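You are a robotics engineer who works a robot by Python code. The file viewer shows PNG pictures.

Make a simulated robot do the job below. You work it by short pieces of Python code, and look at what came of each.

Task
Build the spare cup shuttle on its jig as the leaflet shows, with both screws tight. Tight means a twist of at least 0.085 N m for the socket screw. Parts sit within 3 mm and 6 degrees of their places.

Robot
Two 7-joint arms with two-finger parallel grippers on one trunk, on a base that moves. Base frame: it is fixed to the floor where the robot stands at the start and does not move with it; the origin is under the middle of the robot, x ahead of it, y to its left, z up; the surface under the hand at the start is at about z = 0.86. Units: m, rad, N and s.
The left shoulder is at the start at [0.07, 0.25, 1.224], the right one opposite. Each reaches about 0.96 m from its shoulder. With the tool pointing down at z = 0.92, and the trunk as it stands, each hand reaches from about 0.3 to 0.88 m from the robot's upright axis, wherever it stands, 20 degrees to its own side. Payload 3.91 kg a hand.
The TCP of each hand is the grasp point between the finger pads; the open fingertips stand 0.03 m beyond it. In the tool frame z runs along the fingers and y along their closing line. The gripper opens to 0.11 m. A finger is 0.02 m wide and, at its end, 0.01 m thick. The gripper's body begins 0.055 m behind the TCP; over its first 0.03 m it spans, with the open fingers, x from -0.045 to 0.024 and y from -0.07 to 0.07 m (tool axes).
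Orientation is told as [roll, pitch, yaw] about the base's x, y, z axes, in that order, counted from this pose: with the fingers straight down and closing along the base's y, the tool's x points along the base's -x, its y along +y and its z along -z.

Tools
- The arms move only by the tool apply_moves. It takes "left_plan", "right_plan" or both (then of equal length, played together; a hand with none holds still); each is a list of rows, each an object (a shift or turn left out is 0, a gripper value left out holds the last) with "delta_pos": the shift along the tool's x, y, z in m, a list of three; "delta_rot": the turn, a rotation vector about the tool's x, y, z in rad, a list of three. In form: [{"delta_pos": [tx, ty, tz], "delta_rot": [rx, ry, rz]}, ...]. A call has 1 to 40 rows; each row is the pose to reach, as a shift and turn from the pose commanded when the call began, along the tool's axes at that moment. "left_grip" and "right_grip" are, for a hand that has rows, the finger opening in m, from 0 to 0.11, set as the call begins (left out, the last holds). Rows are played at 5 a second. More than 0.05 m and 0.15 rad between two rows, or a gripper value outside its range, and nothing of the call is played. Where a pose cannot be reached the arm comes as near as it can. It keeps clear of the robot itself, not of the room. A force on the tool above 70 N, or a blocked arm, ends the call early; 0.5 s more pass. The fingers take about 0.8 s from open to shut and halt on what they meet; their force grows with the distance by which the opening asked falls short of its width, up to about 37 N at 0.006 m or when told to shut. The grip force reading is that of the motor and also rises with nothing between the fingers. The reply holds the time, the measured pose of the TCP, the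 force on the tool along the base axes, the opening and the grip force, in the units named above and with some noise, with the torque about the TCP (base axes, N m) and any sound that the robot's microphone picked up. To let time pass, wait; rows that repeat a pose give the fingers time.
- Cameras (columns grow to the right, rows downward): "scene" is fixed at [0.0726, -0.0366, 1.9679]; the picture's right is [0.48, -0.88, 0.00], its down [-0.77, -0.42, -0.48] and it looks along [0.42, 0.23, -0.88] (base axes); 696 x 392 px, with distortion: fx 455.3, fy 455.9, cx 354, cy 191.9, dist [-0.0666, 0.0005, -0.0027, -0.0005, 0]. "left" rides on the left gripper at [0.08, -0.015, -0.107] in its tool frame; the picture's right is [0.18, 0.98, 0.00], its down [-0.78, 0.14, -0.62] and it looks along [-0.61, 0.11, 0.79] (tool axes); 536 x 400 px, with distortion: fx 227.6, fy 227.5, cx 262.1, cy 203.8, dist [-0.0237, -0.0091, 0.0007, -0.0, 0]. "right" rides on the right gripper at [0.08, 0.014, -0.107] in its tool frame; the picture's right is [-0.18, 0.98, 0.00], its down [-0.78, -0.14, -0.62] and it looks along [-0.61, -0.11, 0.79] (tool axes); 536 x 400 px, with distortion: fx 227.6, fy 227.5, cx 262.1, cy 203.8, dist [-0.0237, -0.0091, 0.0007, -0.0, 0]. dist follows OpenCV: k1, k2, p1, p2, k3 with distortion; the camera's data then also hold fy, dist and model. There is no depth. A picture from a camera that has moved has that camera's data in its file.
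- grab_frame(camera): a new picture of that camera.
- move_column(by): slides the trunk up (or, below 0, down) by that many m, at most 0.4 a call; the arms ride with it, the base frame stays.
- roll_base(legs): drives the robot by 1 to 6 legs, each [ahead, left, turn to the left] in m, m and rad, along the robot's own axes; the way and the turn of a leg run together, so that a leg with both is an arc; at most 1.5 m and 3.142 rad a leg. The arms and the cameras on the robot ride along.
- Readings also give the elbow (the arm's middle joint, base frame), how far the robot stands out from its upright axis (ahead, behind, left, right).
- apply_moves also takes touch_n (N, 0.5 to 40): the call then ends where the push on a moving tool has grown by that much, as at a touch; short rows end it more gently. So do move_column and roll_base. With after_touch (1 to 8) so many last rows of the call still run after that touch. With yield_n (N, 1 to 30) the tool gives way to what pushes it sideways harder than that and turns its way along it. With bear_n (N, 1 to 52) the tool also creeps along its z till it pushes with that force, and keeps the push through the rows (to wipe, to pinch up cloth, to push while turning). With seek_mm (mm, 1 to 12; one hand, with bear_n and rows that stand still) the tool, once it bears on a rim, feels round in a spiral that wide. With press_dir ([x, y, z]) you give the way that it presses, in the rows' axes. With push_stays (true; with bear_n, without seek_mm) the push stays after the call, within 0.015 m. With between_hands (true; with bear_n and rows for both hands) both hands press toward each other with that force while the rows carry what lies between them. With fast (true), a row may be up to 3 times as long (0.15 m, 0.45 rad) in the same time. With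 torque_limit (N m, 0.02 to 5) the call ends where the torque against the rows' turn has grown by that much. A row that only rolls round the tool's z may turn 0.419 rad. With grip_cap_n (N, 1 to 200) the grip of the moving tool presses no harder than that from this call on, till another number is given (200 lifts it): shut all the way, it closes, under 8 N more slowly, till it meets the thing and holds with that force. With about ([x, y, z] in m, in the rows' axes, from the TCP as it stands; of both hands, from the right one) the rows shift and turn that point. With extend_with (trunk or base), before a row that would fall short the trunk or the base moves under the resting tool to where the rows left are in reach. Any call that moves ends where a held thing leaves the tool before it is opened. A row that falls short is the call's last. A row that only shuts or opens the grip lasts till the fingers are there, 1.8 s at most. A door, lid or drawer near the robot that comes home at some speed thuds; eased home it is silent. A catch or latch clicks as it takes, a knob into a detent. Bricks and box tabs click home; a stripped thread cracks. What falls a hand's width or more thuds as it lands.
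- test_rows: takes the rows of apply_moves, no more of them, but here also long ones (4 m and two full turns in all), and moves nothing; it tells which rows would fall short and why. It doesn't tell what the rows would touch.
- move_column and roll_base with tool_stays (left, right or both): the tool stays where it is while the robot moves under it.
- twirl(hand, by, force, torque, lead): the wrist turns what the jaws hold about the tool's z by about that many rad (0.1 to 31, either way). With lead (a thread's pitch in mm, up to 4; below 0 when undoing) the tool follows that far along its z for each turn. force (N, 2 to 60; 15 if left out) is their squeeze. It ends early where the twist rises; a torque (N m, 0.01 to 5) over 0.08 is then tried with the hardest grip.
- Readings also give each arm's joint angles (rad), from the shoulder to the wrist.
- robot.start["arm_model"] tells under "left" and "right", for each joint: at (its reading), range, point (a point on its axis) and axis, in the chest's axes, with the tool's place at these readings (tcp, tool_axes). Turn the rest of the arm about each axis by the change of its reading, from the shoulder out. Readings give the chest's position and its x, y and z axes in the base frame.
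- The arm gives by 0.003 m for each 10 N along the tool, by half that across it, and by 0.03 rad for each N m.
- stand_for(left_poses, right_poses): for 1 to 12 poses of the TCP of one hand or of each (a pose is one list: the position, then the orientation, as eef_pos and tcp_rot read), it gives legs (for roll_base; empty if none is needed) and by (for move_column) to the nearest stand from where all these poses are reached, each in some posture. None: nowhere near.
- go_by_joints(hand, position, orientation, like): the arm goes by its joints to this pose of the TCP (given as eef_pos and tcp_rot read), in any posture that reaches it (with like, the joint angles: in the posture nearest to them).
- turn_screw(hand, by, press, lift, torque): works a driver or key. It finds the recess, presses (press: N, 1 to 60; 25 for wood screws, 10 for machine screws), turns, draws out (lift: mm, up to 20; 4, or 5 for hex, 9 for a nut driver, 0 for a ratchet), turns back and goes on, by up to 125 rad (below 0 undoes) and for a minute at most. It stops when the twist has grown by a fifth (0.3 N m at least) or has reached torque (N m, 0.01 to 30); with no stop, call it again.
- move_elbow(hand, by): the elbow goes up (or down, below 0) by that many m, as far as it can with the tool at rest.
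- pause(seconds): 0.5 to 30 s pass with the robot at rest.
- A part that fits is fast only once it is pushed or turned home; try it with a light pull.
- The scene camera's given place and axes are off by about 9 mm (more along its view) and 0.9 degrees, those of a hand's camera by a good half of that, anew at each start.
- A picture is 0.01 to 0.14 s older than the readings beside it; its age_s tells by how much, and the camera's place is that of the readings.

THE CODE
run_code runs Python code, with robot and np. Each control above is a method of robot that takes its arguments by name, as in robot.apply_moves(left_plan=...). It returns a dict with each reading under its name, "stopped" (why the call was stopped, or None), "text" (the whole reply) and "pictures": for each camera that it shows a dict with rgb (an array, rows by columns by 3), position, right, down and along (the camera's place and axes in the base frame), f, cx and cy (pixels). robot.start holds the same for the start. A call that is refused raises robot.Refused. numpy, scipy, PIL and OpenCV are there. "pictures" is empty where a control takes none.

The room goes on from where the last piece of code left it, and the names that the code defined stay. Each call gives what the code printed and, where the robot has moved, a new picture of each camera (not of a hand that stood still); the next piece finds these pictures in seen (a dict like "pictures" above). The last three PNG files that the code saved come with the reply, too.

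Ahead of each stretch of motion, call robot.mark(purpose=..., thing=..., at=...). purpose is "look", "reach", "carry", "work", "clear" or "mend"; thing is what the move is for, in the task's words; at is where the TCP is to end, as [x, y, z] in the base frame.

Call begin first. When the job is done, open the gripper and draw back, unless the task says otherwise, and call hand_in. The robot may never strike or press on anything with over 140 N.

Request:
begin()

```text
The code runs in /workdir/runs/start0.
time_s: 0.0
left_eef_pos: [0.3814, 0.5481, 1.1802]
left_tcp_rot: [-0.002, 0.002, -0.001]
left_force: [-0.1, 0.6, 0.2]
left_moment: [-0.03, -0.01, -0.01]
left_grip_width: 0.1101
left_grasp_force: 0.1
left_joint angles: [-0.874, 1.482, 1.342, 2.0, 1.719, -2.016, 0.38]
left_elbow: [0.059, 0.6517, 1.2075]
right_eef_pos: [0.5773, 0.0145, 1.167]
right_tcp_rot: [-0.001, 0.001, 0.0]
right_force: [-0.5, -1.1, 0.3]
right_moment: [-0.03, 0.0, 0.01]
right_grip_width: 0.11
right_grasp_force: 0.0
right_joint angles: [1.581, 0.223, -1.229, 1.531, -1.578, 1.913, -1.833]
right_elbow: [0.465, -0.318, 1.2318]
trunk travel left (down, up): [-0.659, 0.281]
robot x, y, heading: [0.0008, -0.0006, -0.002]
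stands out: [0.626, 0.29, 0.72, 0.394]
chest position: [0.0042, 0.0021, 1.2236]
chest axes: [[1.0, 0.0, -0.0032], [0.0, 1.0, -0.0019], [0.0032, 0.0019, 1.0]]
at 0 s; pictures: scene, right, left
```

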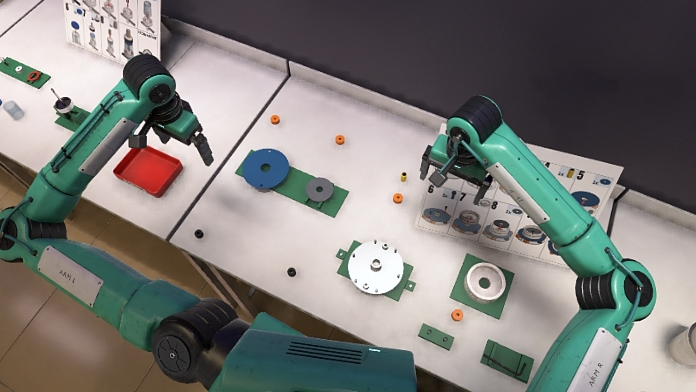

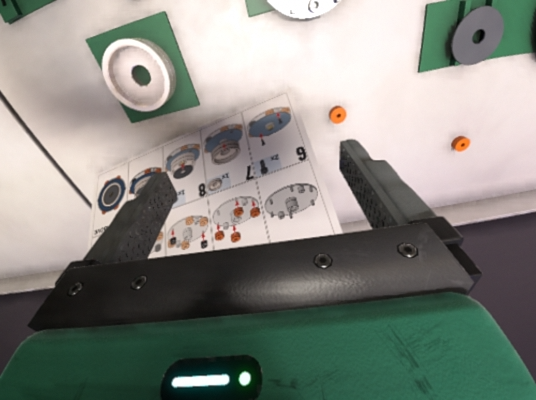

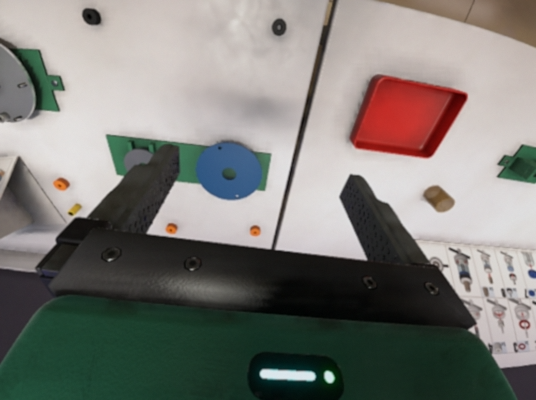

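```python
import cv2, os
from PIL import Image
print(robot.start.keys())
print(robot.start['arm_model'])
P=robot.start['pictures']
for k,v in P.items():
    print(k,{a:(b if a!='rgb' else b.shape) for a,b in v.items()})
def save(img,name,s=1,box=None):
    if box is not None:
        x0,y0,x1,y1=box; img=img[y0:y1,x0:x1]
    im=cv2.resize(img,None,fx=s,fy=s,interpolation=cv2.INTER_CUBIC)
    Image.fromarray(im).save(name)
save(P['scene']['rgb'],'a.png',2.5)
save(P['scene']['rgb'],'b.png',5,(330,130,630,392))
save(P['right']['rgb'][::-1,::-1].copy(),'c.png',3)
```

```text
dict_keys(['stopped', 'text', 'time_s', 'left_eef_pos', 'left_tcp_rot', 'left_force', 'left_moment', 'left_grip_width', 'left_grasp_force', 'left_joint angles', 'left_elbow', 'right_eef_pos', 'right_tcp_rot', 'right_force', 'right_moment', 'right_grip_width', 'right_grasp_force', 'right_joint angles', 'right_elbow', 'trunk travel left (down, up)', 'robot x, y, heading', 'stands out', 'chest position', 'chest axes', 'pictures', 'arm_model'])
{'left': {'at': [-0.87424, 1.48231, 1.34233, 1.99962, 1.71932, -2.01533, 0.38013], 'range': [[-1.15192, 2.96706], [-0.40143, 2.56563], [-2.56563, 2.56563], [0.03491, 2.51327], [-2.86234, 2.86234], [-2.00713, 2.00713], [-3.00197, 3.00197]], 'point': [[0.066, 0.1721, 0.0009], [0.066, 0.2477, 0.001], [0.0579, 0.3672, -0.0056], [0.0568, 0.6479, -0.0119], [0.1619, 0.6268, 0.0422], [0.3722, 0.5421, 0.1513], [0.3725, 0.5422, 0.0963]], 'axis': [[0.0, -1.0, -0.0019], [0.6441, 0.0015, -0.7649], [0.0675, -0.9962, 0.055], [0.4548, -0.0183, -0.8904], [-0.8357, 0.3368, -0.4338], [-0.3717, -0.9283, -0.0046], [-0.0056, -0.0027, 1.0]], 'slides': [False, False, False, False, False, False, False], 'tcp': [0.3732, 0.5426, -0.0387], 'tool_axes': [[-1.0, 0.0006, -0.0056], [0.0006, 1.0, 0.0027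], [0.0056, 0.0027, -1.0]]}, 'right': {'at': [1.58057, 0.22253, -1.22941, 1.531, -1.5769, 1.91306, -1.83277], 'range': [[-1.15192, 2.96706], [-0.40143, 2.56563], [-2.56563, 2.56563], [0.03491, 2.51327], [-2.86234, 2.86234], [-2.00713, 2.00713], [-3.00197, 3.00197]], 'point': [[0.066, -0.1767, 0.0002], [0.066, -0.2523, 0.0001], [0.1831, -0.2788, 0.0015], [0.4602, -0.3223, 0.0118], [0.5082, -0.2198, 0.052], [0.5692, 0.0089, 0.1374], [0.5695, 0.009, 0.0824]], 'axis': [[0.0, -1.0, -0.0019], [0.0131, 0.0019, -0.9999], [0.9753, -0.2207, 0.0123], [-0.0862, -0.3284, 0.9406], [0.2422, 0.9089, 0.3395], [-0.9658, 0.2591, -0.0046], [0.0055, 0.0029, -1.0]], 'slides': [False, False, False, False, False, False, False], 'tcp': [0.5702, 0.0094, -0.0526], 'tool_axes': [[-1.0, 0.0001, -0.0055], [0.0001, 1.0, 0.0029], [0.0055, 0.0029, -1.0]]}}
scene {'position': array([ 0.0726, -0.0366,  1.9679]), 'right': array([ 0.4784, -0.8781,  0.    ]), 'down': array([-0.7701, -0.4196, -0.4804]), 'along': array([ 0.4219,  0.2299, -0.877 ]), 'f': 455.3, 'cx': 354.0, 'cy': 191.9, 'fy': 455.9, 'dist': array([-0.0666,  0.0005, -0.0027, -0.0005,  0.    ]), 'model': 'radial', 'age_s': 0.064, 'rgb': (392, 696, 3)}
right {'position': array([0.4973, 0.0302, 1.2749]), 'right': array([ 0.1793,  0.9838, -0.001 ]), 'down': array([ 0.7754, -0.1406,  0.6157]), 'along': array([ 0.6056, -0.1112, -0.788 ]), 'f': 227.6, 'cx': 262.1, 'cy': 203.8, 'fy': 227.5, 'dist': array([-0.0237, -0.0091,  0.0007, -0.    ,  0.    ]), 'model': 'radial', 'age_s': 0.03, 'rgb': (400, 536, 3)}
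left {'position': array([0.3004, 0.5336, 1.287 ]), 'right': array([-1.784e-01,  9.840e-01, -7.000e-04]), 'down': array([0.7758, 0.1411, 0.6151]), 'along': array([ 0.6052,  0.1091, -0.7885]), 'f': 227.6, 'cx': 262.1, 'cy': 203.8, 'fy': 227.5, 'dist': array([-0.0237, -0.0091,  0.0007, -0.    ,  0.    ]), 'model': 'radial', 'age_s': 0.045, 'rgb': (400, 536, 3)}
at 0 s; pictures: a.png, b.png, c.png
```

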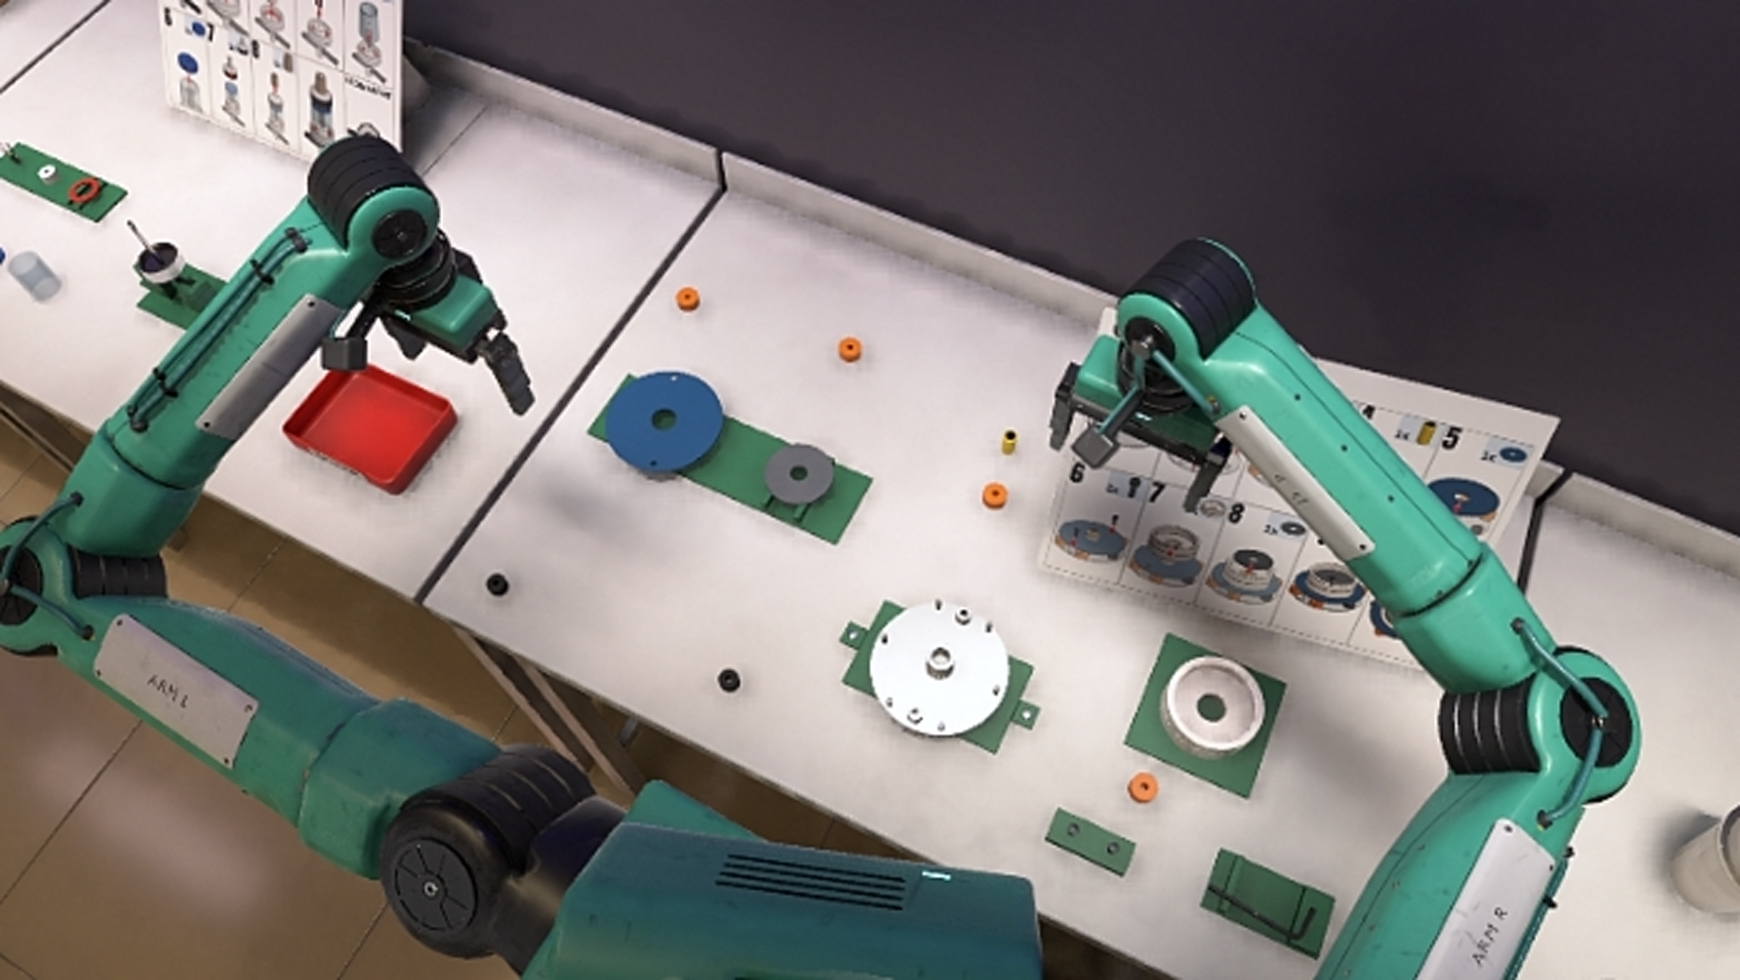

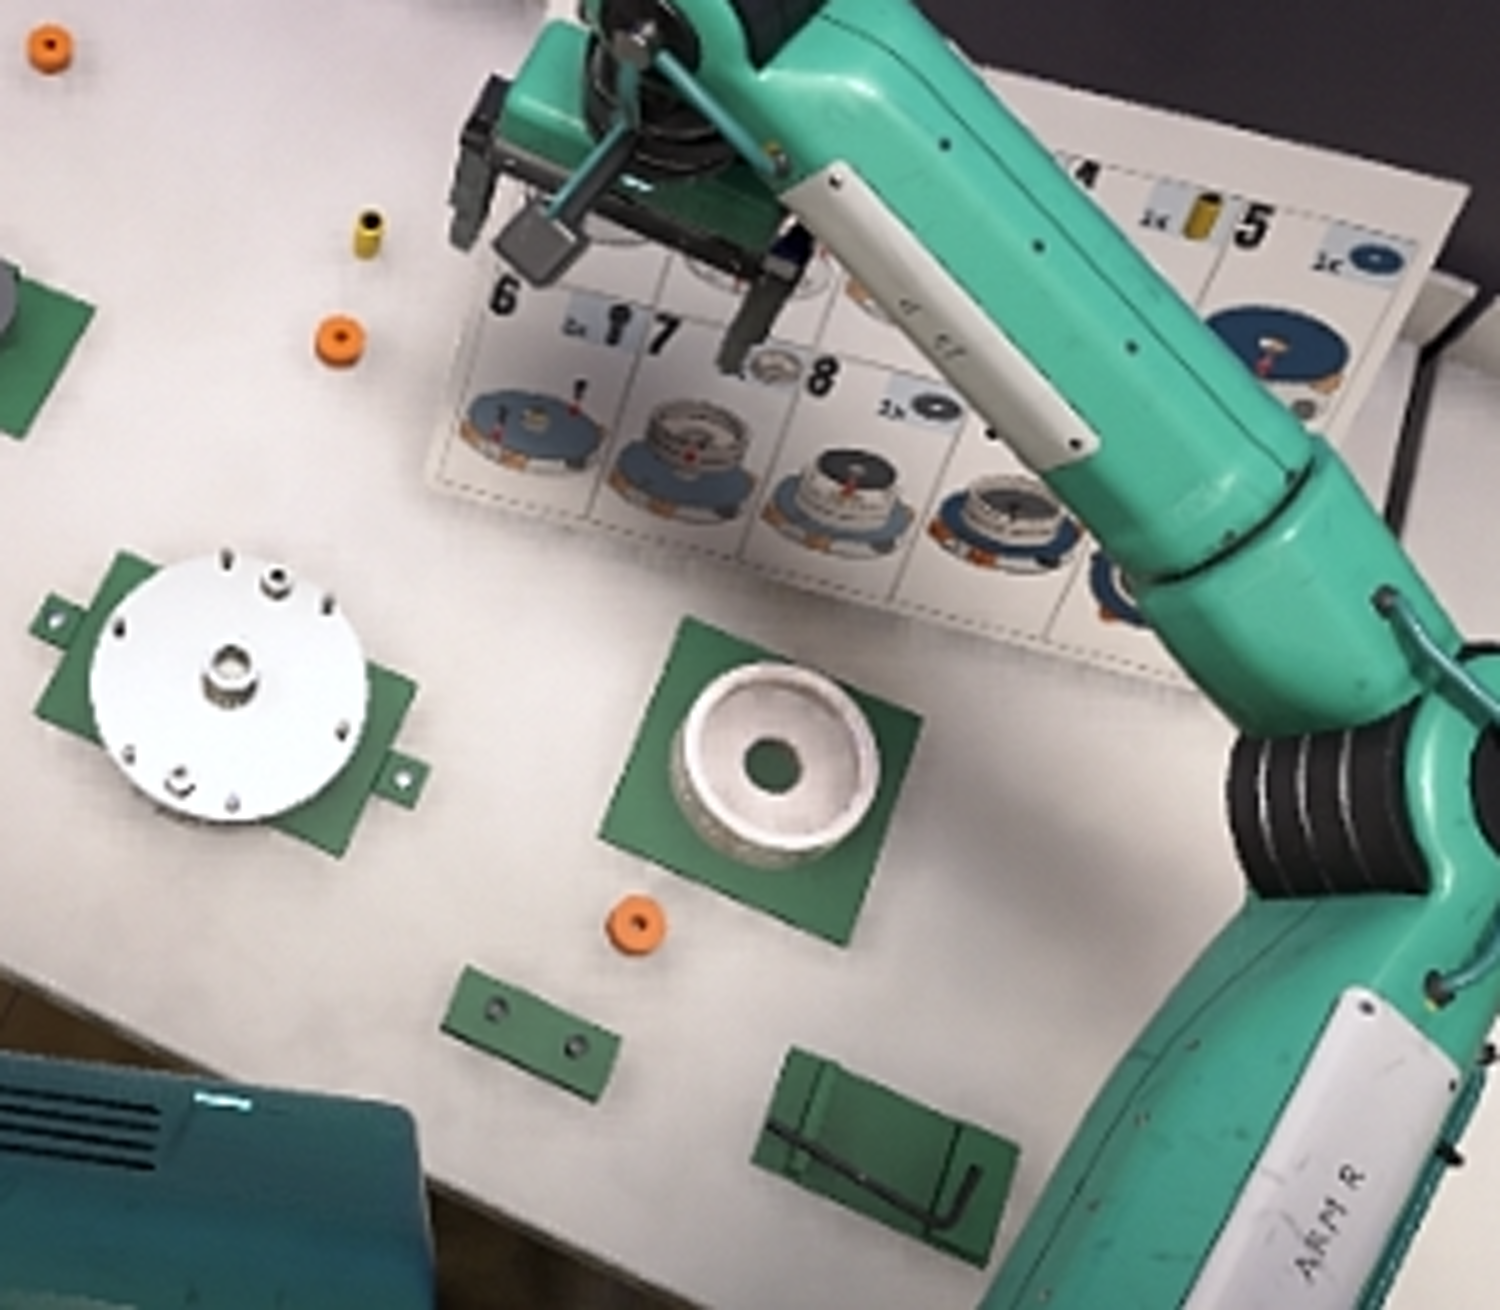

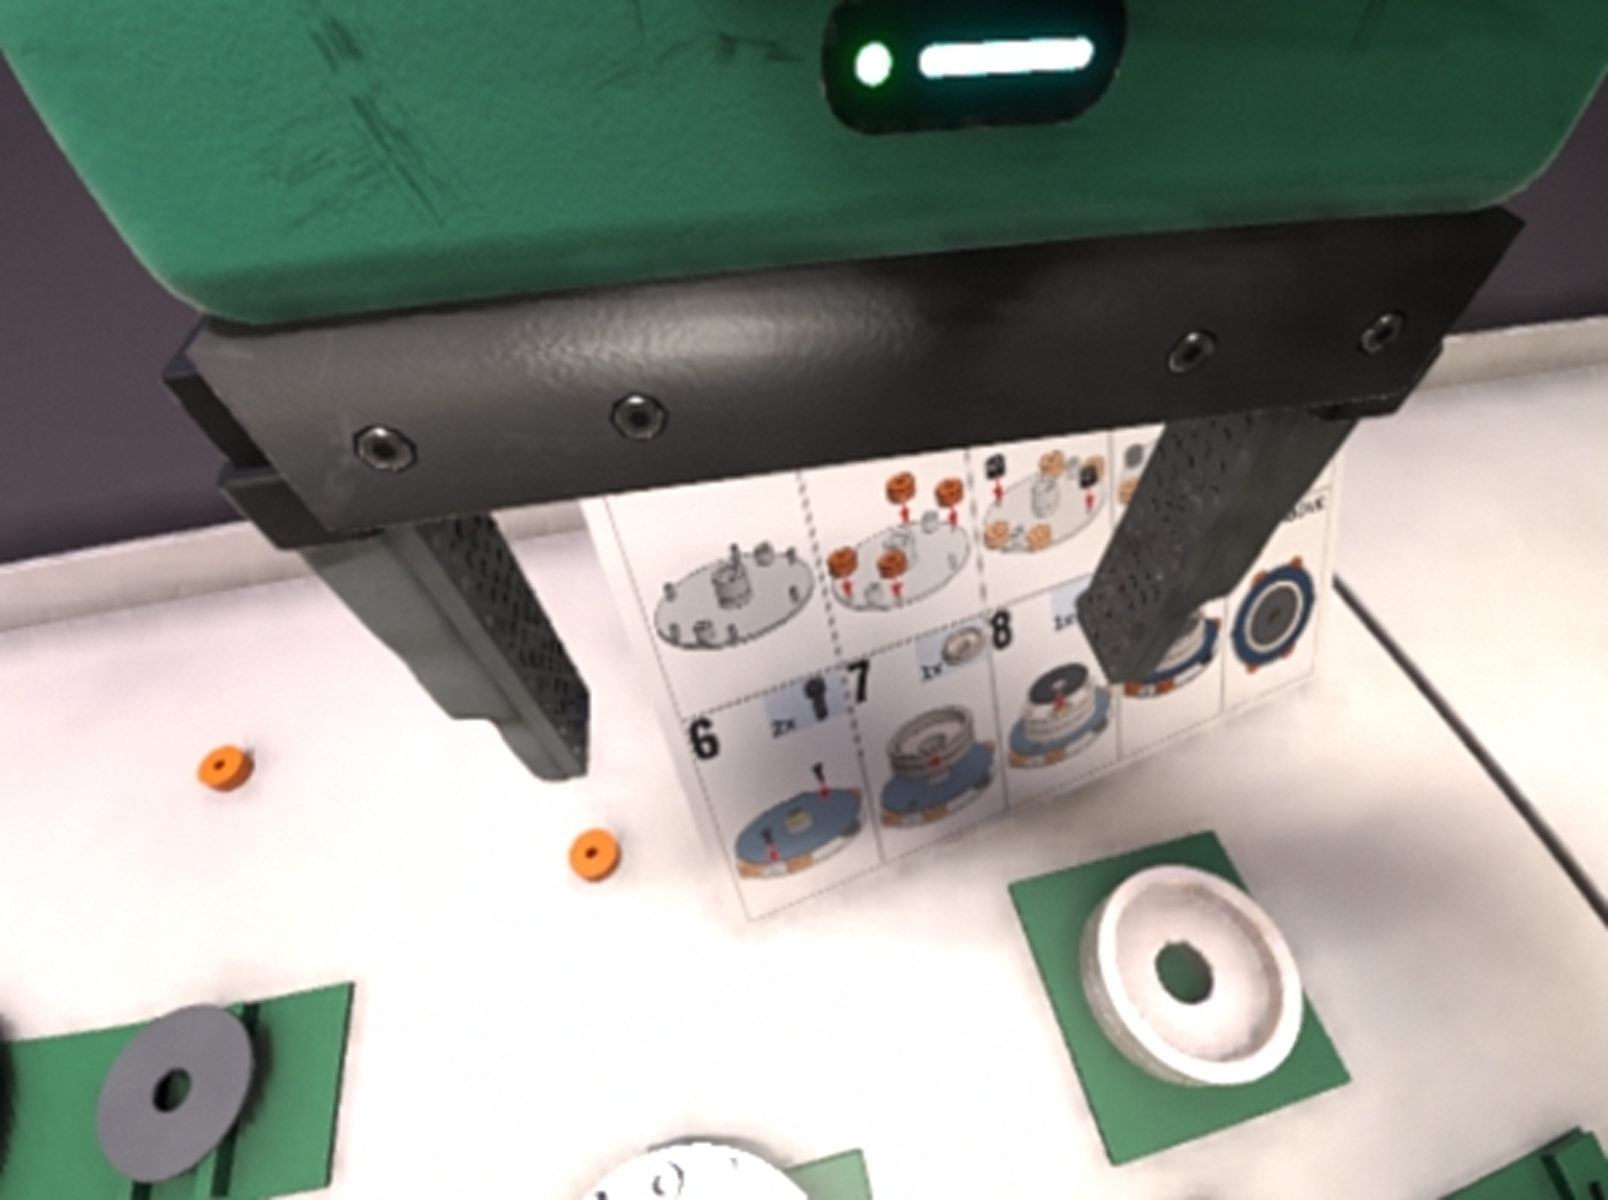

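```python
from scipy.spatial.transform import Rotation as Rot
from scipy.optimize import least_squares
np.set_printoptions(precision=4,suppress=True,linewidth=160)
def Kof(c): return np.array([[c['f'],0,c['cx']],[0,c['fy'],c['cy']],[0,0,1.]])
def Rof(c):
    M=np.array([c['right'],c['down'],c['along']]).T
    u,s,vt=np.linalg.svd(M); return u@vt
def ray(c,uv):
    uv=np.array(uv,float).reshape(-1,1,2)
    n=cv2.undistortPointsIter(uv,Kof(c),np.array(c['dist'],float),None,None,(cv2.TERM_CRITERIA_COUNT|cv2.TERM_CRITERIA_EPS,50,1e-9)).reshape(-1,2)
    d=np.c_[n,np.ones(len(n))]@Rof(c).T
    return d/np.linalg.norm(d,axis=1)[:,None]
def onz(c,uv,z):
    d=ray(c,uv); p=np.array(c['position'])
    r=p+d*((z-p[2])/d[:,2])[:,None]
    return r[0] if len(r)==1 else r
def proj(c,X):
    X=np.array(X,float).reshape(-1,3)
    Y=(X-np.array(c['position']))@Rof(c)
    x=Y[:,0]/Y[:,2]; y=Y[:,1]/Y[:,2]
    k1,k2,p1,p2,k3=c['dist']; r2=x*x+y*y
    f=1+k1*r2+k2*r2*r2+k3*r2**3
    xd=x*f+2*p1*x*y+p2*(r2+2*x*x); yd=y*f+p1*(r2+2*y*y)+2*p2*x*y
    r=np.c_[c['f']*xd+c['cx'],c['fy']*yd+c['cy']]
    return r[0] if len(r)==1 else r
def tri(obs):
    A=np.zeros((3,3)); b=np.zeros(3)
    for c,uv in obs:
        d=ray(c,uv)[0]; M=np.eye(3)-np.outer(d,d); A+=M; b+=M@np.array(c['position'])
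    X=np.linalg.solve(A,b)
    return X,[np.round(proj(c,X)-np.array(uv),1) for c,uv in obs]
def avg(cam,n=6):
    fr=[robot.grab_frame(camera=cam)['pictures'][cam] for i in range(n)]
    c=dict(fr[-1]); c['rgb']=np.clip(np.mean([f['rgb'].astype(float) for f in fr],0)+.5,0,255).astype(np.uint8)
    for k in ['position','right','down','along']: c[k]=np.mean([f[k] for f in fr],0)
    return c
S0=avg('scene',10); R0=avg('right',10); L0=avg('left',10)
pts={'o1':(275,119.3),'o2':(339.6,139.6),'o3':(397.6,198),'o4':(457,314.8),'k1':(198.8,233.6),'k2':(291.5,272),'y':(403.6,177),'plate':(375.5,267),'blue':(265.5,168.5),'grey':(319.5,189.5),'cup':(485,281),'s1':(429.3,331.5),'s2':(445,339),'keyA':(483,355),'keyB':(519,375),'keyC':(524,363),'leafBL':(415,227),'leafBR':(567,268)}
for k,v in pts.items(): print(k,onz(S0,v,0.868))
save(S0['rgb'],'a.png',6,(400,110,640,280))
save(R0['rgb'][::-1,::-1].copy(),'b.png',6,(185,130,455,315))
save(L0['rgb'][::-1,::-1].copy(),'c.png',3)
print(robot.grab_frame(camera='scene')['text'])
```

```text
o1 [0.7068 0.5812 0.868 ]
o2 [0.7352 0.3726 0.868 ]
o3 [0.6421 0.1378 0.868 ]
o4 [ 0.4231 -0.1297  0.868 ]
k1 [0.2947 0.5517 0.868 ]
k2 [0.3241 0.2799 0.868 ]
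y [0.7101 0.1522 0.868 ]
plate [0.4374 0.1002 0.868 ]
blue [0.5478 0.5086 0.868 ]
grey [0.5627 0.339  0.868 ]
cup [ 0.5351 -0.1591  0.868 ]
s1 [ 0.355  -0.0868  0.868 ]
s2 [ 0.3565 -0.127   0.868 ]
keyA [ 0.3644 -0.2207  0.868 ]
keyB [ 0.3613 -0.3117  0.868 ]
keyC [ 0.3921 -0.313   0.868 ]
leafBL [0.586  0.0591 0.868 ]
leafBR [ 0.6672 -0.3353  0.868 ]
taken
at 0 s; pictures: a.png, b.png, c.png
```

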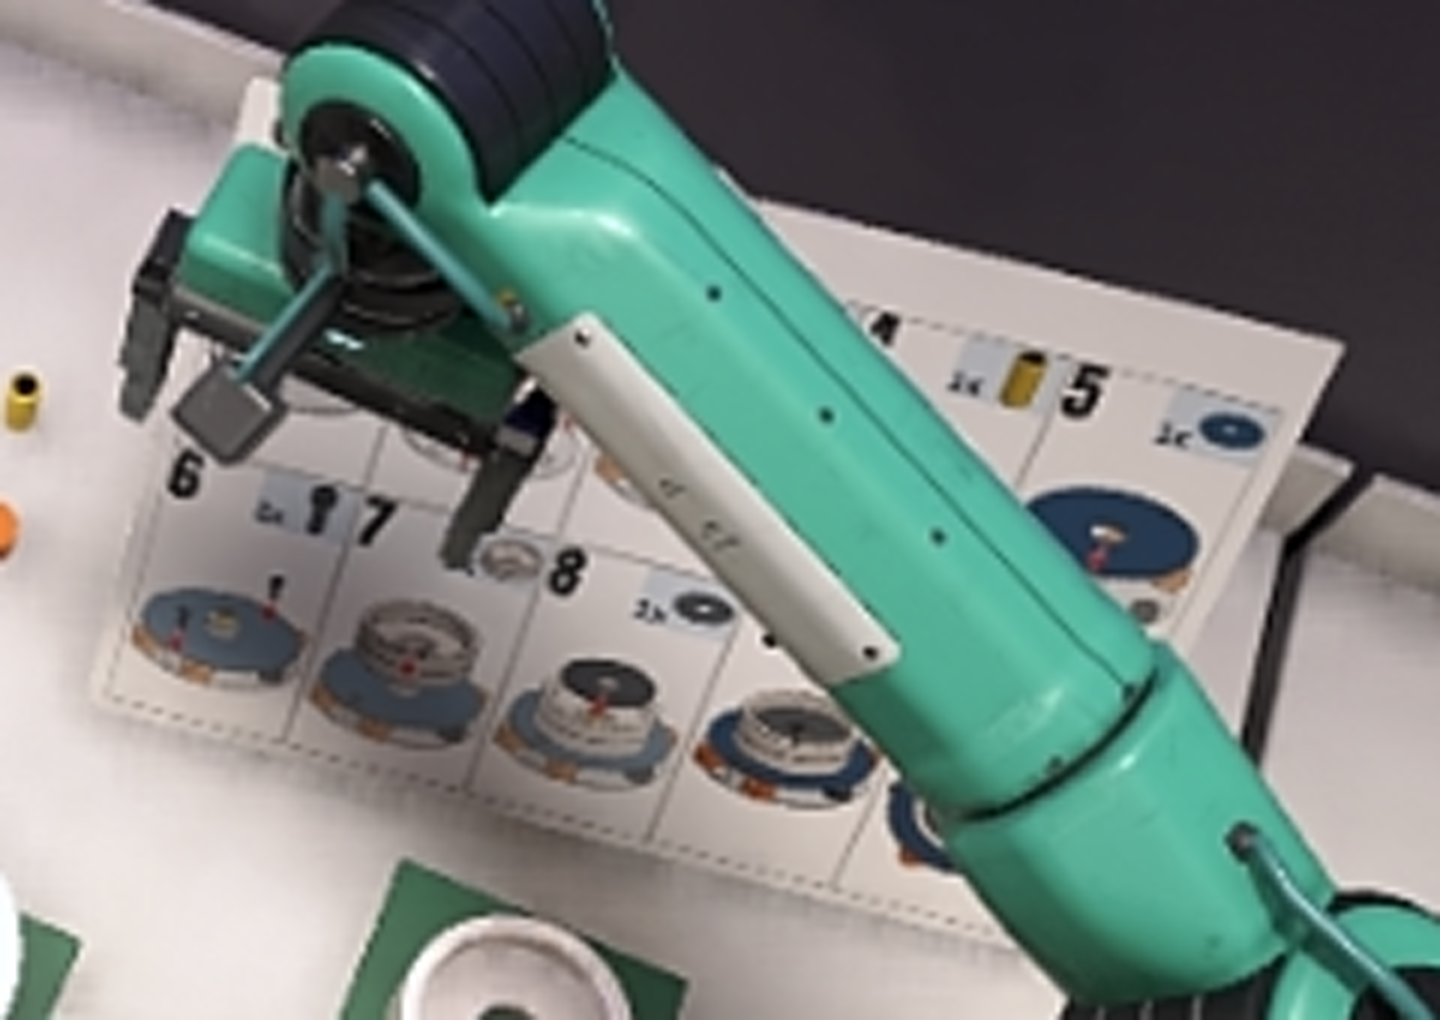

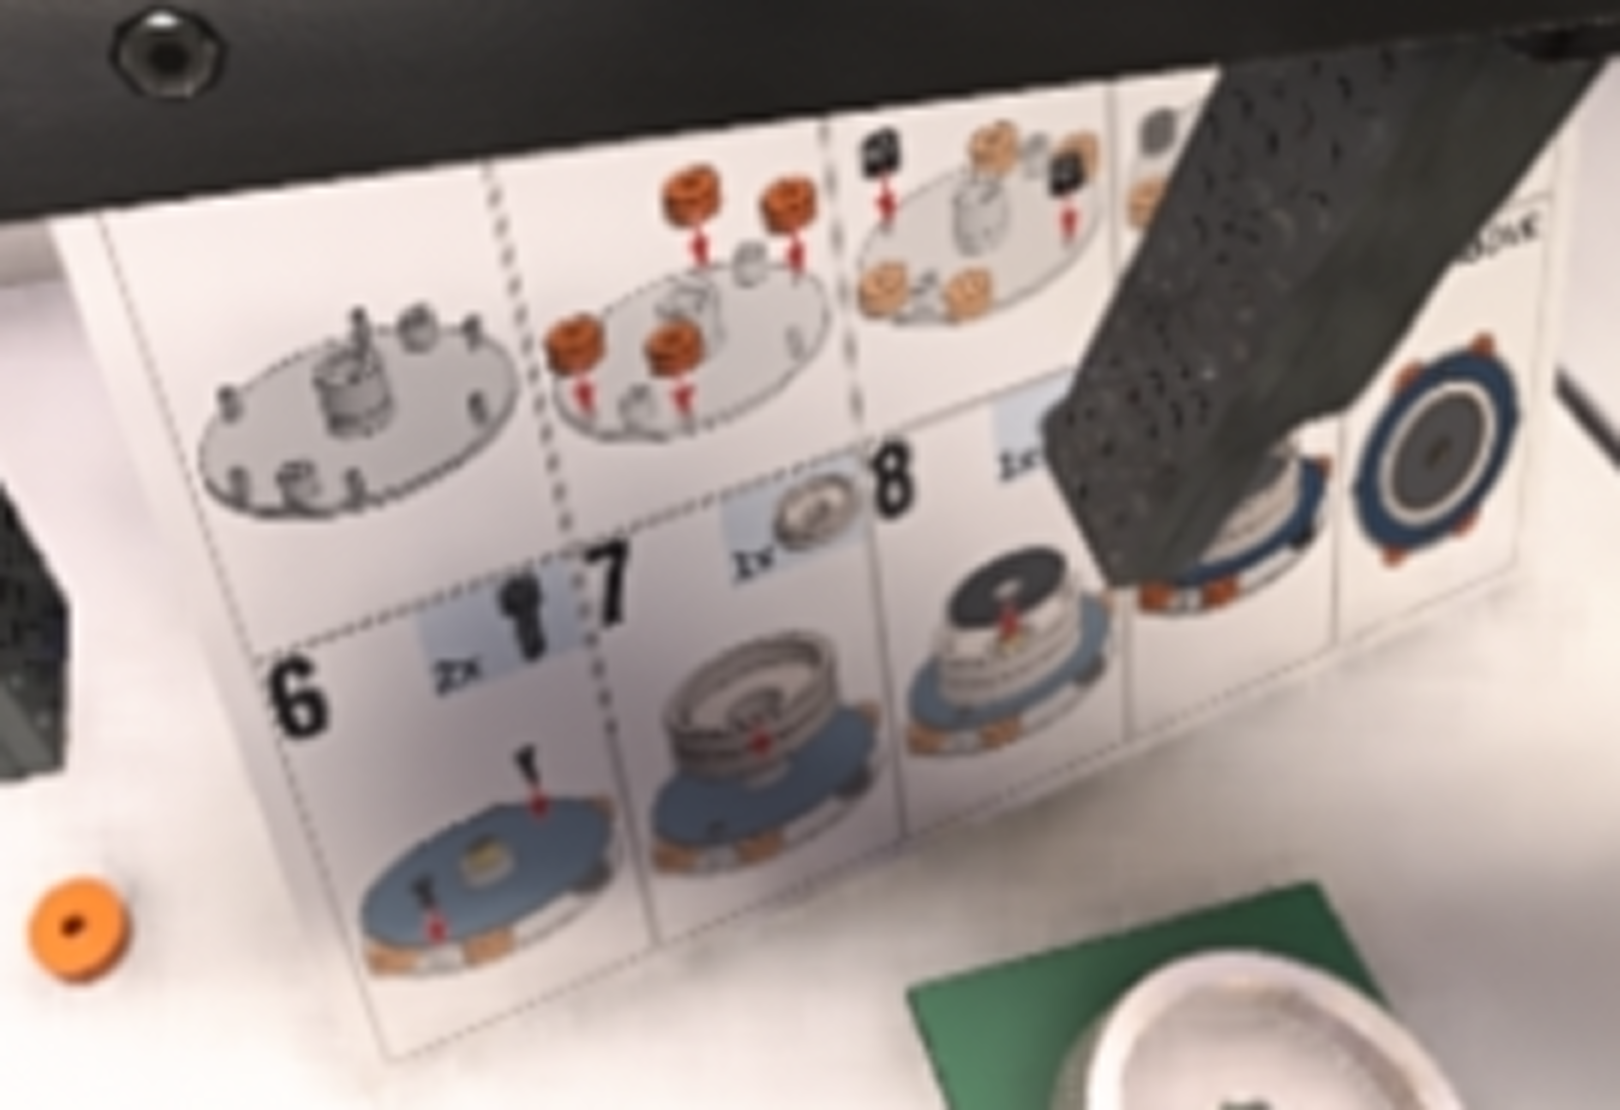

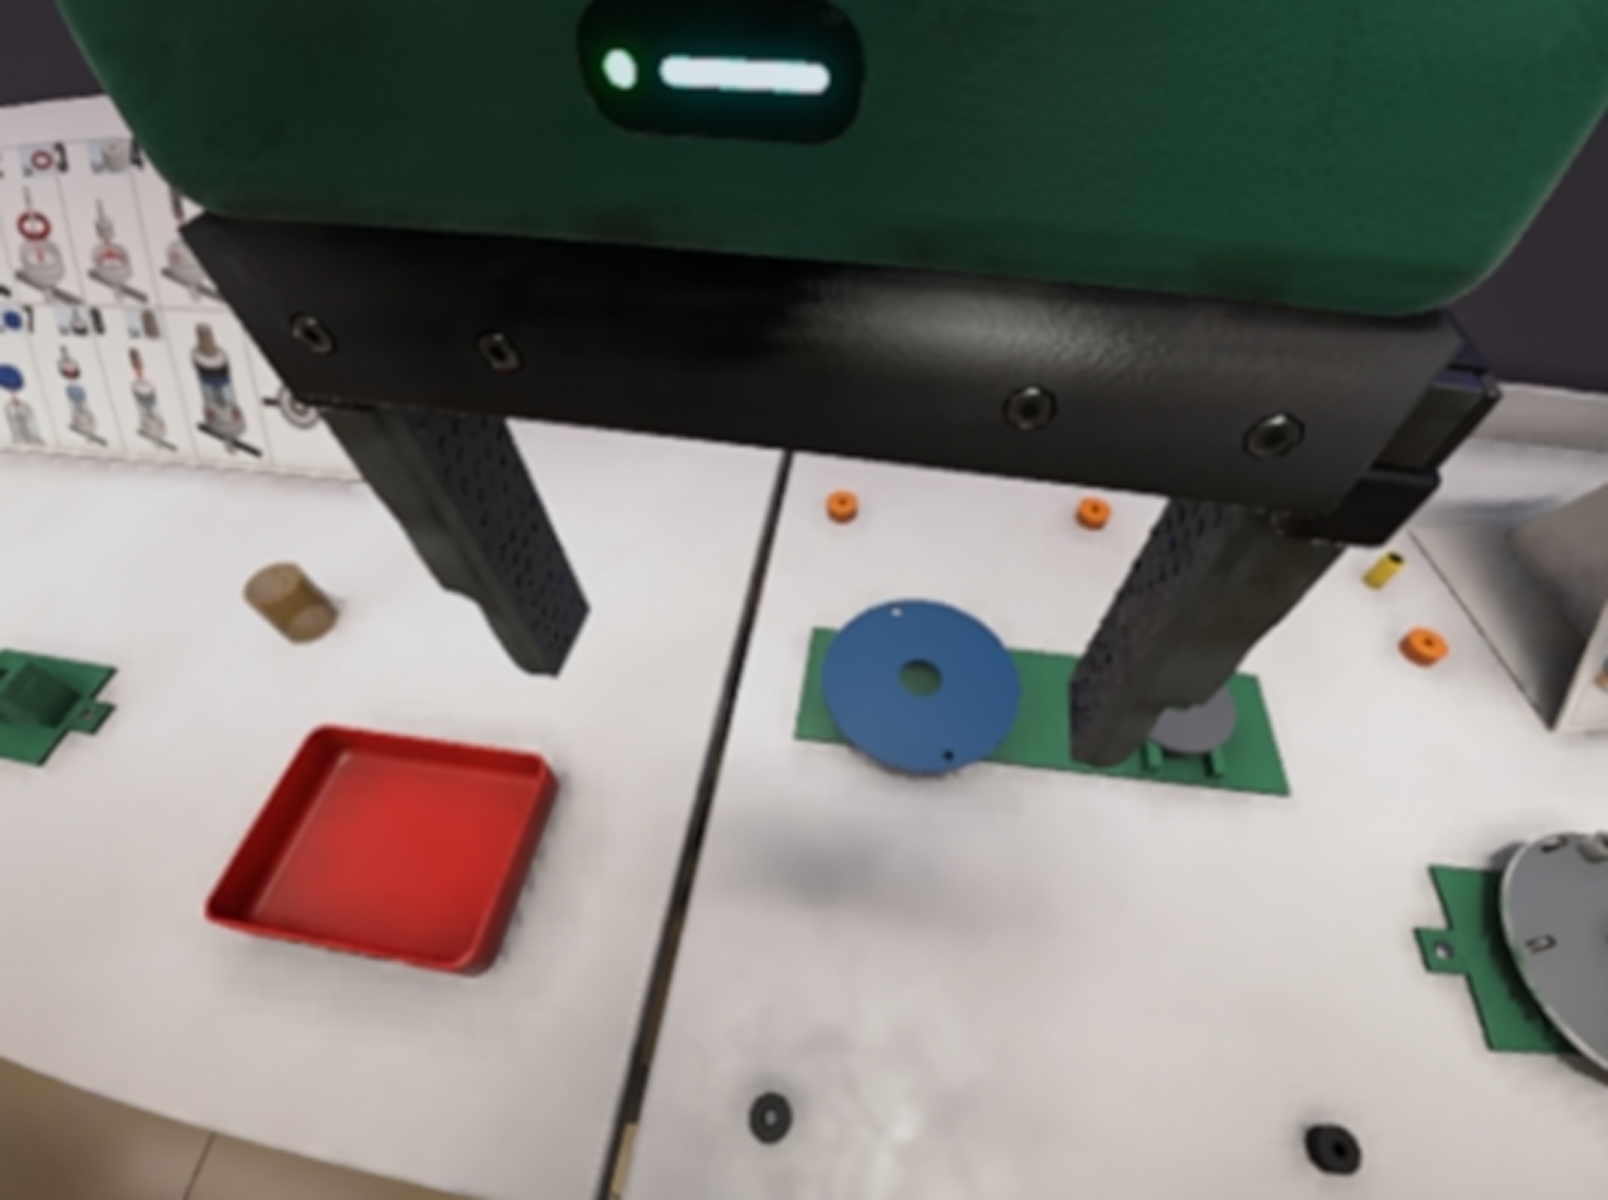

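```python
def grid(c,name,box,s,step=10,pts=None,gain=1.0,gamma=1.0,curves=None):
    x0,y0,x1,y1=[int(v) for v in box]
    H,W=c['rgb'].shape[:2]
    x0=max(x0,0);y0=max(y0,0);x1=min(x1,W);y1=min(y1,H)
    src=c['rgb'][y0:y1,x0:x1].astype(np.float32)
    src=255*(np.clip(src*gain/255,0,1))**gamma
    im=np.clip(cv2.resize(src,None,fx=s,fy=s,interpolation=cv2.INTER_CUBIC),0,255).astype(np.uint8)
    T=lambda u,v:(int(round((u-x0+.5)*s-.5)),int(round((v-y0+.5)*s-.5)))
    for u in range((x0//step+1)*step,x1,step):
        p=T(u,y0); cv2.line(im,(p[0],0),(p[0],8),(255,0,0),1); cv2.putText(im,str(u),(p[0]-12,20),0,0.4,(255,0,0),1)
    for v in range((y0//step+1)*step,y1,step):
        p=T(x0,v); cv2.line(im,(0,p[1]),(8,p[1]),(255,0,0),1); cv2.putText(im,str(v),(10,p[1]+4),0,0.4,(255,0,0),1)
    if pts is not None:
        for u,v in np.array(pts).reshape(-1,2): cv2.drawMarker(im,T(u,v),(255,0,255),cv2.MARKER_CROSS,10,1)
    if curves is not None:
        cols=[(255,0,255),(0,255,255),(255,255,0),(0,255,0),(255,0,0)]
        for i,cu in enumerate(curves):
            cv2.polylines(im,[np.array([T(u,v) for u,v in cu],np.int32)],False,cols[i%5],1,cv2.LINE_AA)
    Image.fromarray(im).save(name)
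    return im
grid(S0,'a.png',(330,230,420,305),14,gamma=2)
grid(S0,'b.png',(410,300,545,392),10,gamma=0.7)
grid(S0,'c.png',(230,140,355,225),11,gamma=0.7)
for nm,a,b in [('plate',(347.6,266),(403,266)),('blue',(242,168.5),(288.6,168.5)),('grey',(305.6,189),(333,189)),('cup',(466,281),(505.6,281)),('o4',(451.2,314.6),(462.6,314.6)),('k2',(287,272),(295.6,272)),('y',(400.5,177),(406,177))]:
    print(nm,np.linalg.norm(onz(S0,a,.885)-onz(S0,b,.885)))
def fl(x,y,s=3): return (535-((x+.5)/s-.5),399-((y+.5)/s-.5))
print(tri([(S0,(339.6,139.4)),(L0,fl(1093,513)),(R0,fl(225,768))]))
print(tri([(S0,(397.6,198)),(L0,fl(1424,647)),(R0,fl(595,854))]))
print('blue',tri([(S0,(265.2,167.2)),(L0,fl(920,678))]))
print('grey',tri([(S0,(319.3,188.6)),(R0,fl(172,1090))]))
print('k1',tri([(S0,(198.6,233.4)),(L0,fl(770,1117))]))
print('k2',tri([(S0,(291.3,271.9)),(L0,fl(1333,1149))]))
print('cup',tri([(S0,(484.2,282.8)),(R0,fl(1184,972))]))
```

```text
plate 0.13839415707411407
blue 0.13096792441938576
grey 0.07463713183421898
cup 0.09892697377834252
o4 0.027357251255074436
k2 0.0213983235804532
y 0.015226442096719065
(array([0.7363, 0.3752, 0.8681]), [array([-0.6, -0.5]), array([-0.6, -1.6]), array([0.1, 1.8])])
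(array([0.6419, 0.138 , 0.8685]), [array([-0.1, -0.1]), array([-0.6, -1.4]), array([0.7, 1.7])])
blue (array([0.548 , 0.5078, 0.8768]), [array([ 0. , -0.3]), array([-0. , -0.4])])
grey (array([0.5513, 0.3306, 0.8936]), [array([0.1, 0.8]), array([1. , 1.3])])
k1 (array([0.2943, 0.5562, 0.8627]), [array([-0.6,  0.4]), array([-0.8,  1.2])])
k2 (array([0.3239, 0.2811, 0.8663]), [array([-0.2,  0.2]), array([-0. ,  0.5])])
cup (array([ 0.5173, -0.1558,  0.8986]), [array([ 0.1, -0.1]), array([ 0.1, -0.2])])
at 0 s; pictures: a.png, b.png, c.png
```

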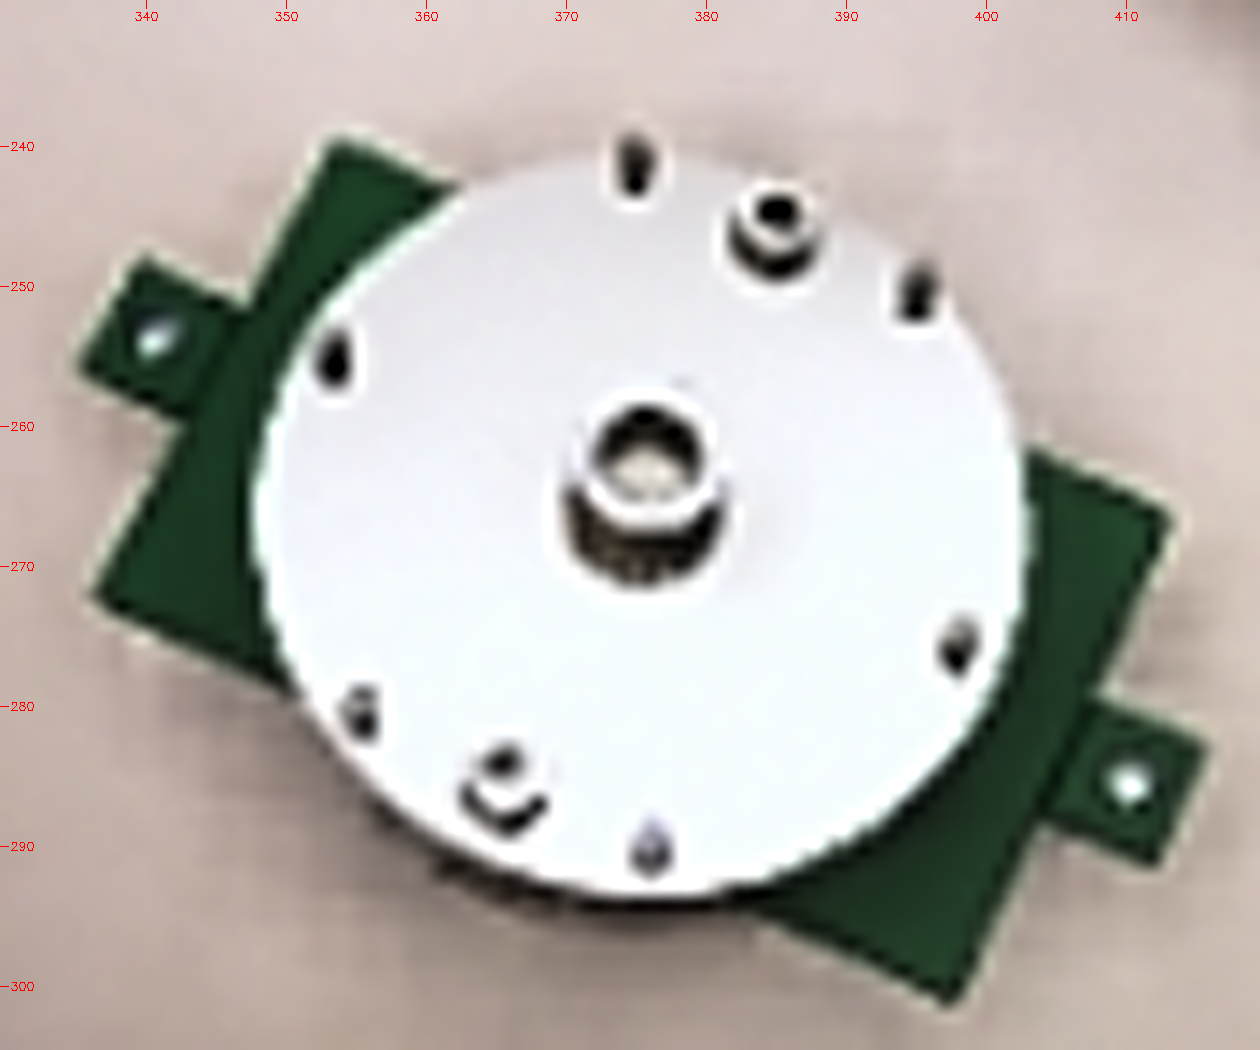

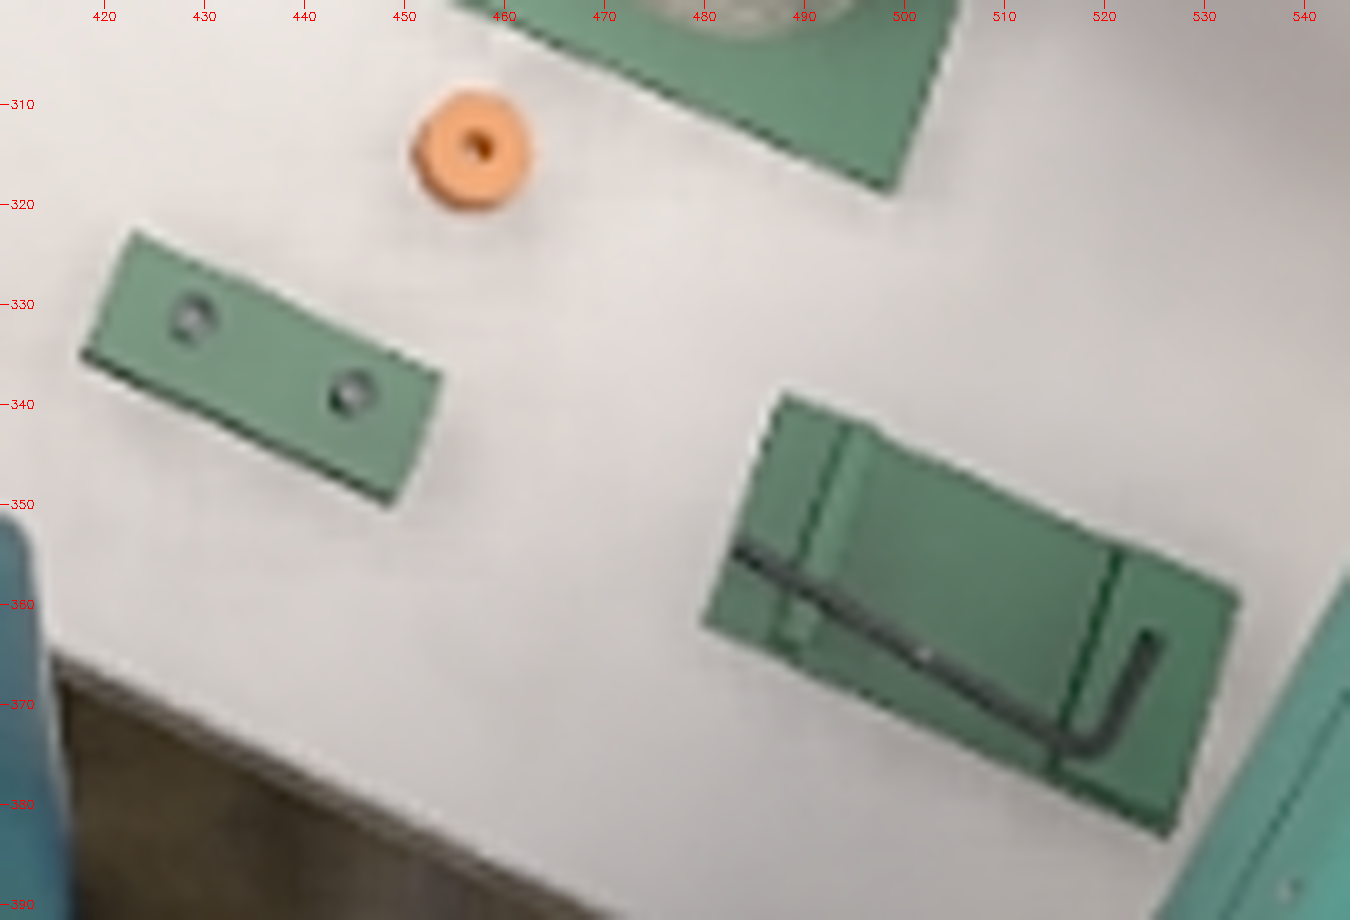

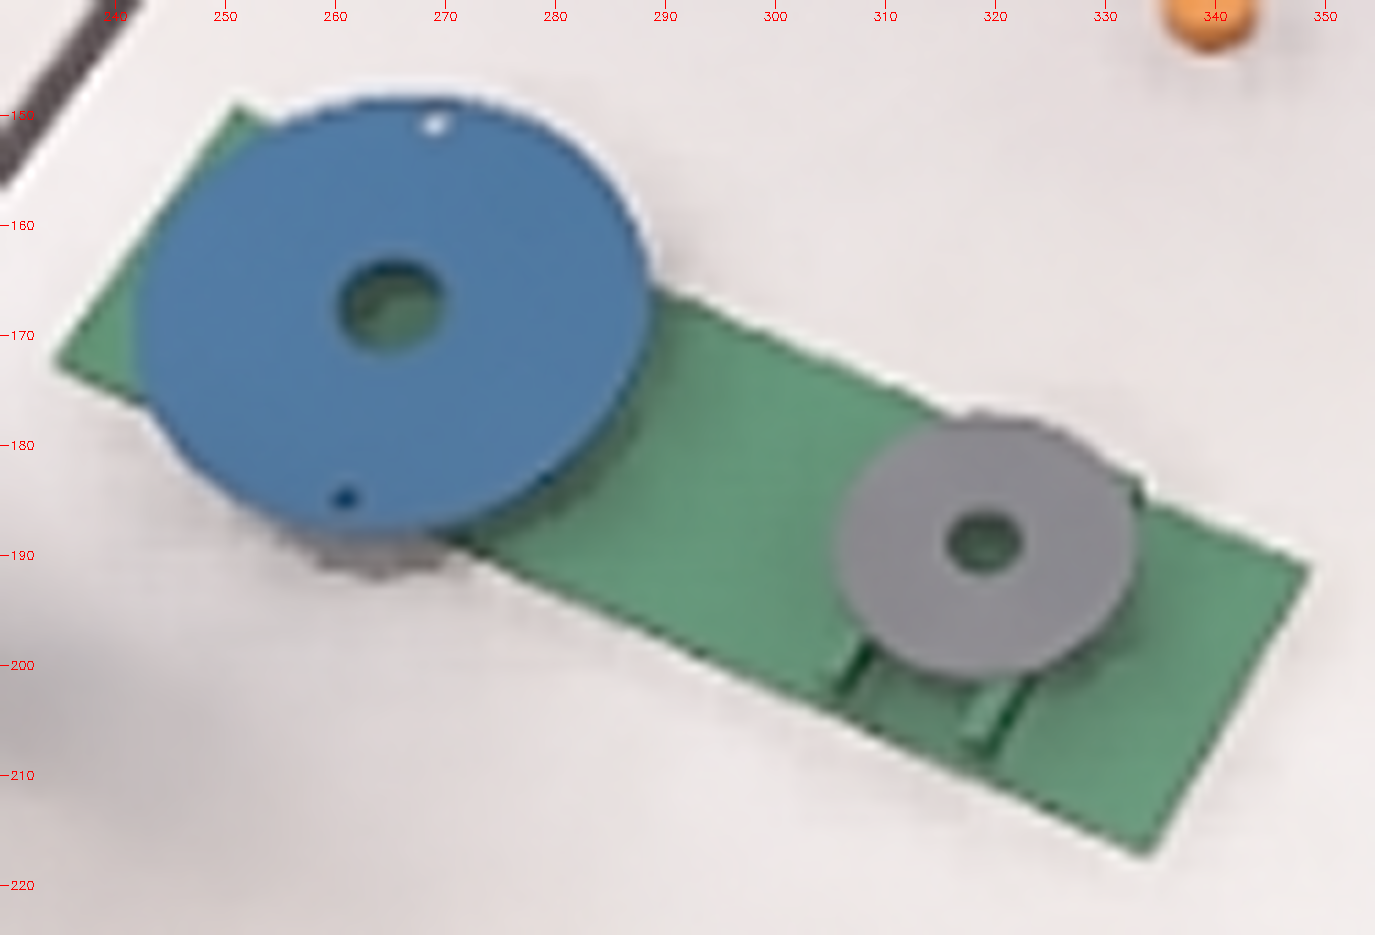

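```python
RD=np.diag([-1.,1,-1])
def Rtool(rpy): return Rot.from_euler('xyz',rpy).as_matrix()@RD
def rpyof(R): return Rot.from_matrix(R@RD).as_euler('xyz')
g=robot.grab_frame(camera='right'); print(g.keys()); print({k:v for k,v in g['pictures']['right'].items() if k!='rgb'})
g=robot.grab_frame(camera='right'); print({k:v for k,v in g['pictures']['right'].items() if k!='rgb'})
st=robot.start
for h,c,nm in [('right',R0,'a.png'),('left',L0,'b.png')]:
    p=np.array(st[h+'_eef_pos']); R=Rtool(st[h+'_tcp_rot'])
    print(h,st[h+'_eef_pos'],st[h+'_tcp_rot'],(c['position']-p)@R, '\n',R.T@Rof(c))
    cur=[]
    for sy in (-1,1):
        X=np.array([[.01,sy*.055,-.03],[.01,sy*.055,.03],[-.01,sy*.055,.03],[-.01,sy*.055,-.03]])
        cur.append(proj(c,p+X@R.T))
        X=np.array([[.01,sy*.055,.03],[.01,sy*.065,.03],[.01,sy*.065,.01]])
        cur.append(proj(c,p+X@R.T))
    grid(c,nm,(20,110,500,345),3.5,step=20,curves=cur,gamma=0.5)
```

```text
dict_keys(['stopped', 'text', 'taken', 'pictures'])
{'position': array([0.4973, 0.0302, 1.2749]), 'right': array([ 0.1793,  0.9838, -0.001 ]), 'down': array([ 0.7754, -0.1406,  0.6157]), 'along': array([ 0.6056, -0.1112, -0.788 ]), 'f': 227.6, 'cx': 262.1, 'cy': 203.8, 'fy': 227.5, 'dist': array([-0.0237, -0.0091,  0.0007, -0.    ,  0.    ]), 'model': 'radial', 'age_s': 0.03}
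{'position': array([0.4973, 0.0302, 1.2749]), 'right': array([ 0.1793,  0.9838, -0.001 ]), 'down': array([ 0.7754, -0.1406,  0.6157]), 'along': array([ 0.6056, -0.1112, -0.788 ]), 'f': 227.6, 'cx': 262.1, 'cy': 203.8, 'fy': 227.5, 'dist': array([-0.0237, -0.0091,  0.0007, -0.    ,  0.    ]), 'model': 'radial', 'age_s': 0.03}
right [0.5773, 0.0145, 1.167] [-0.001, 0.001, 0.0] [ 0.0801  0.0156 -0.1078] 
 [[-0.1793 -0.7747 -0.6064]
 [ 0.9838 -0.1413 -0.1104]
 [-0.0001 -0.6163  0.7875]]
left [0.3814, 0.5481, 1.1802] [-0.002, 0.002, -0.001] [ 0.0812 -0.0148 -0.1066] 
 [[ 0.1794 -0.7744 -0.6067]
 [ 0.9838  0.1406  0.1113]
 [-0.0009 -0.6169  0.7871]]
at 0 s; pictures: a.png, b.png
```

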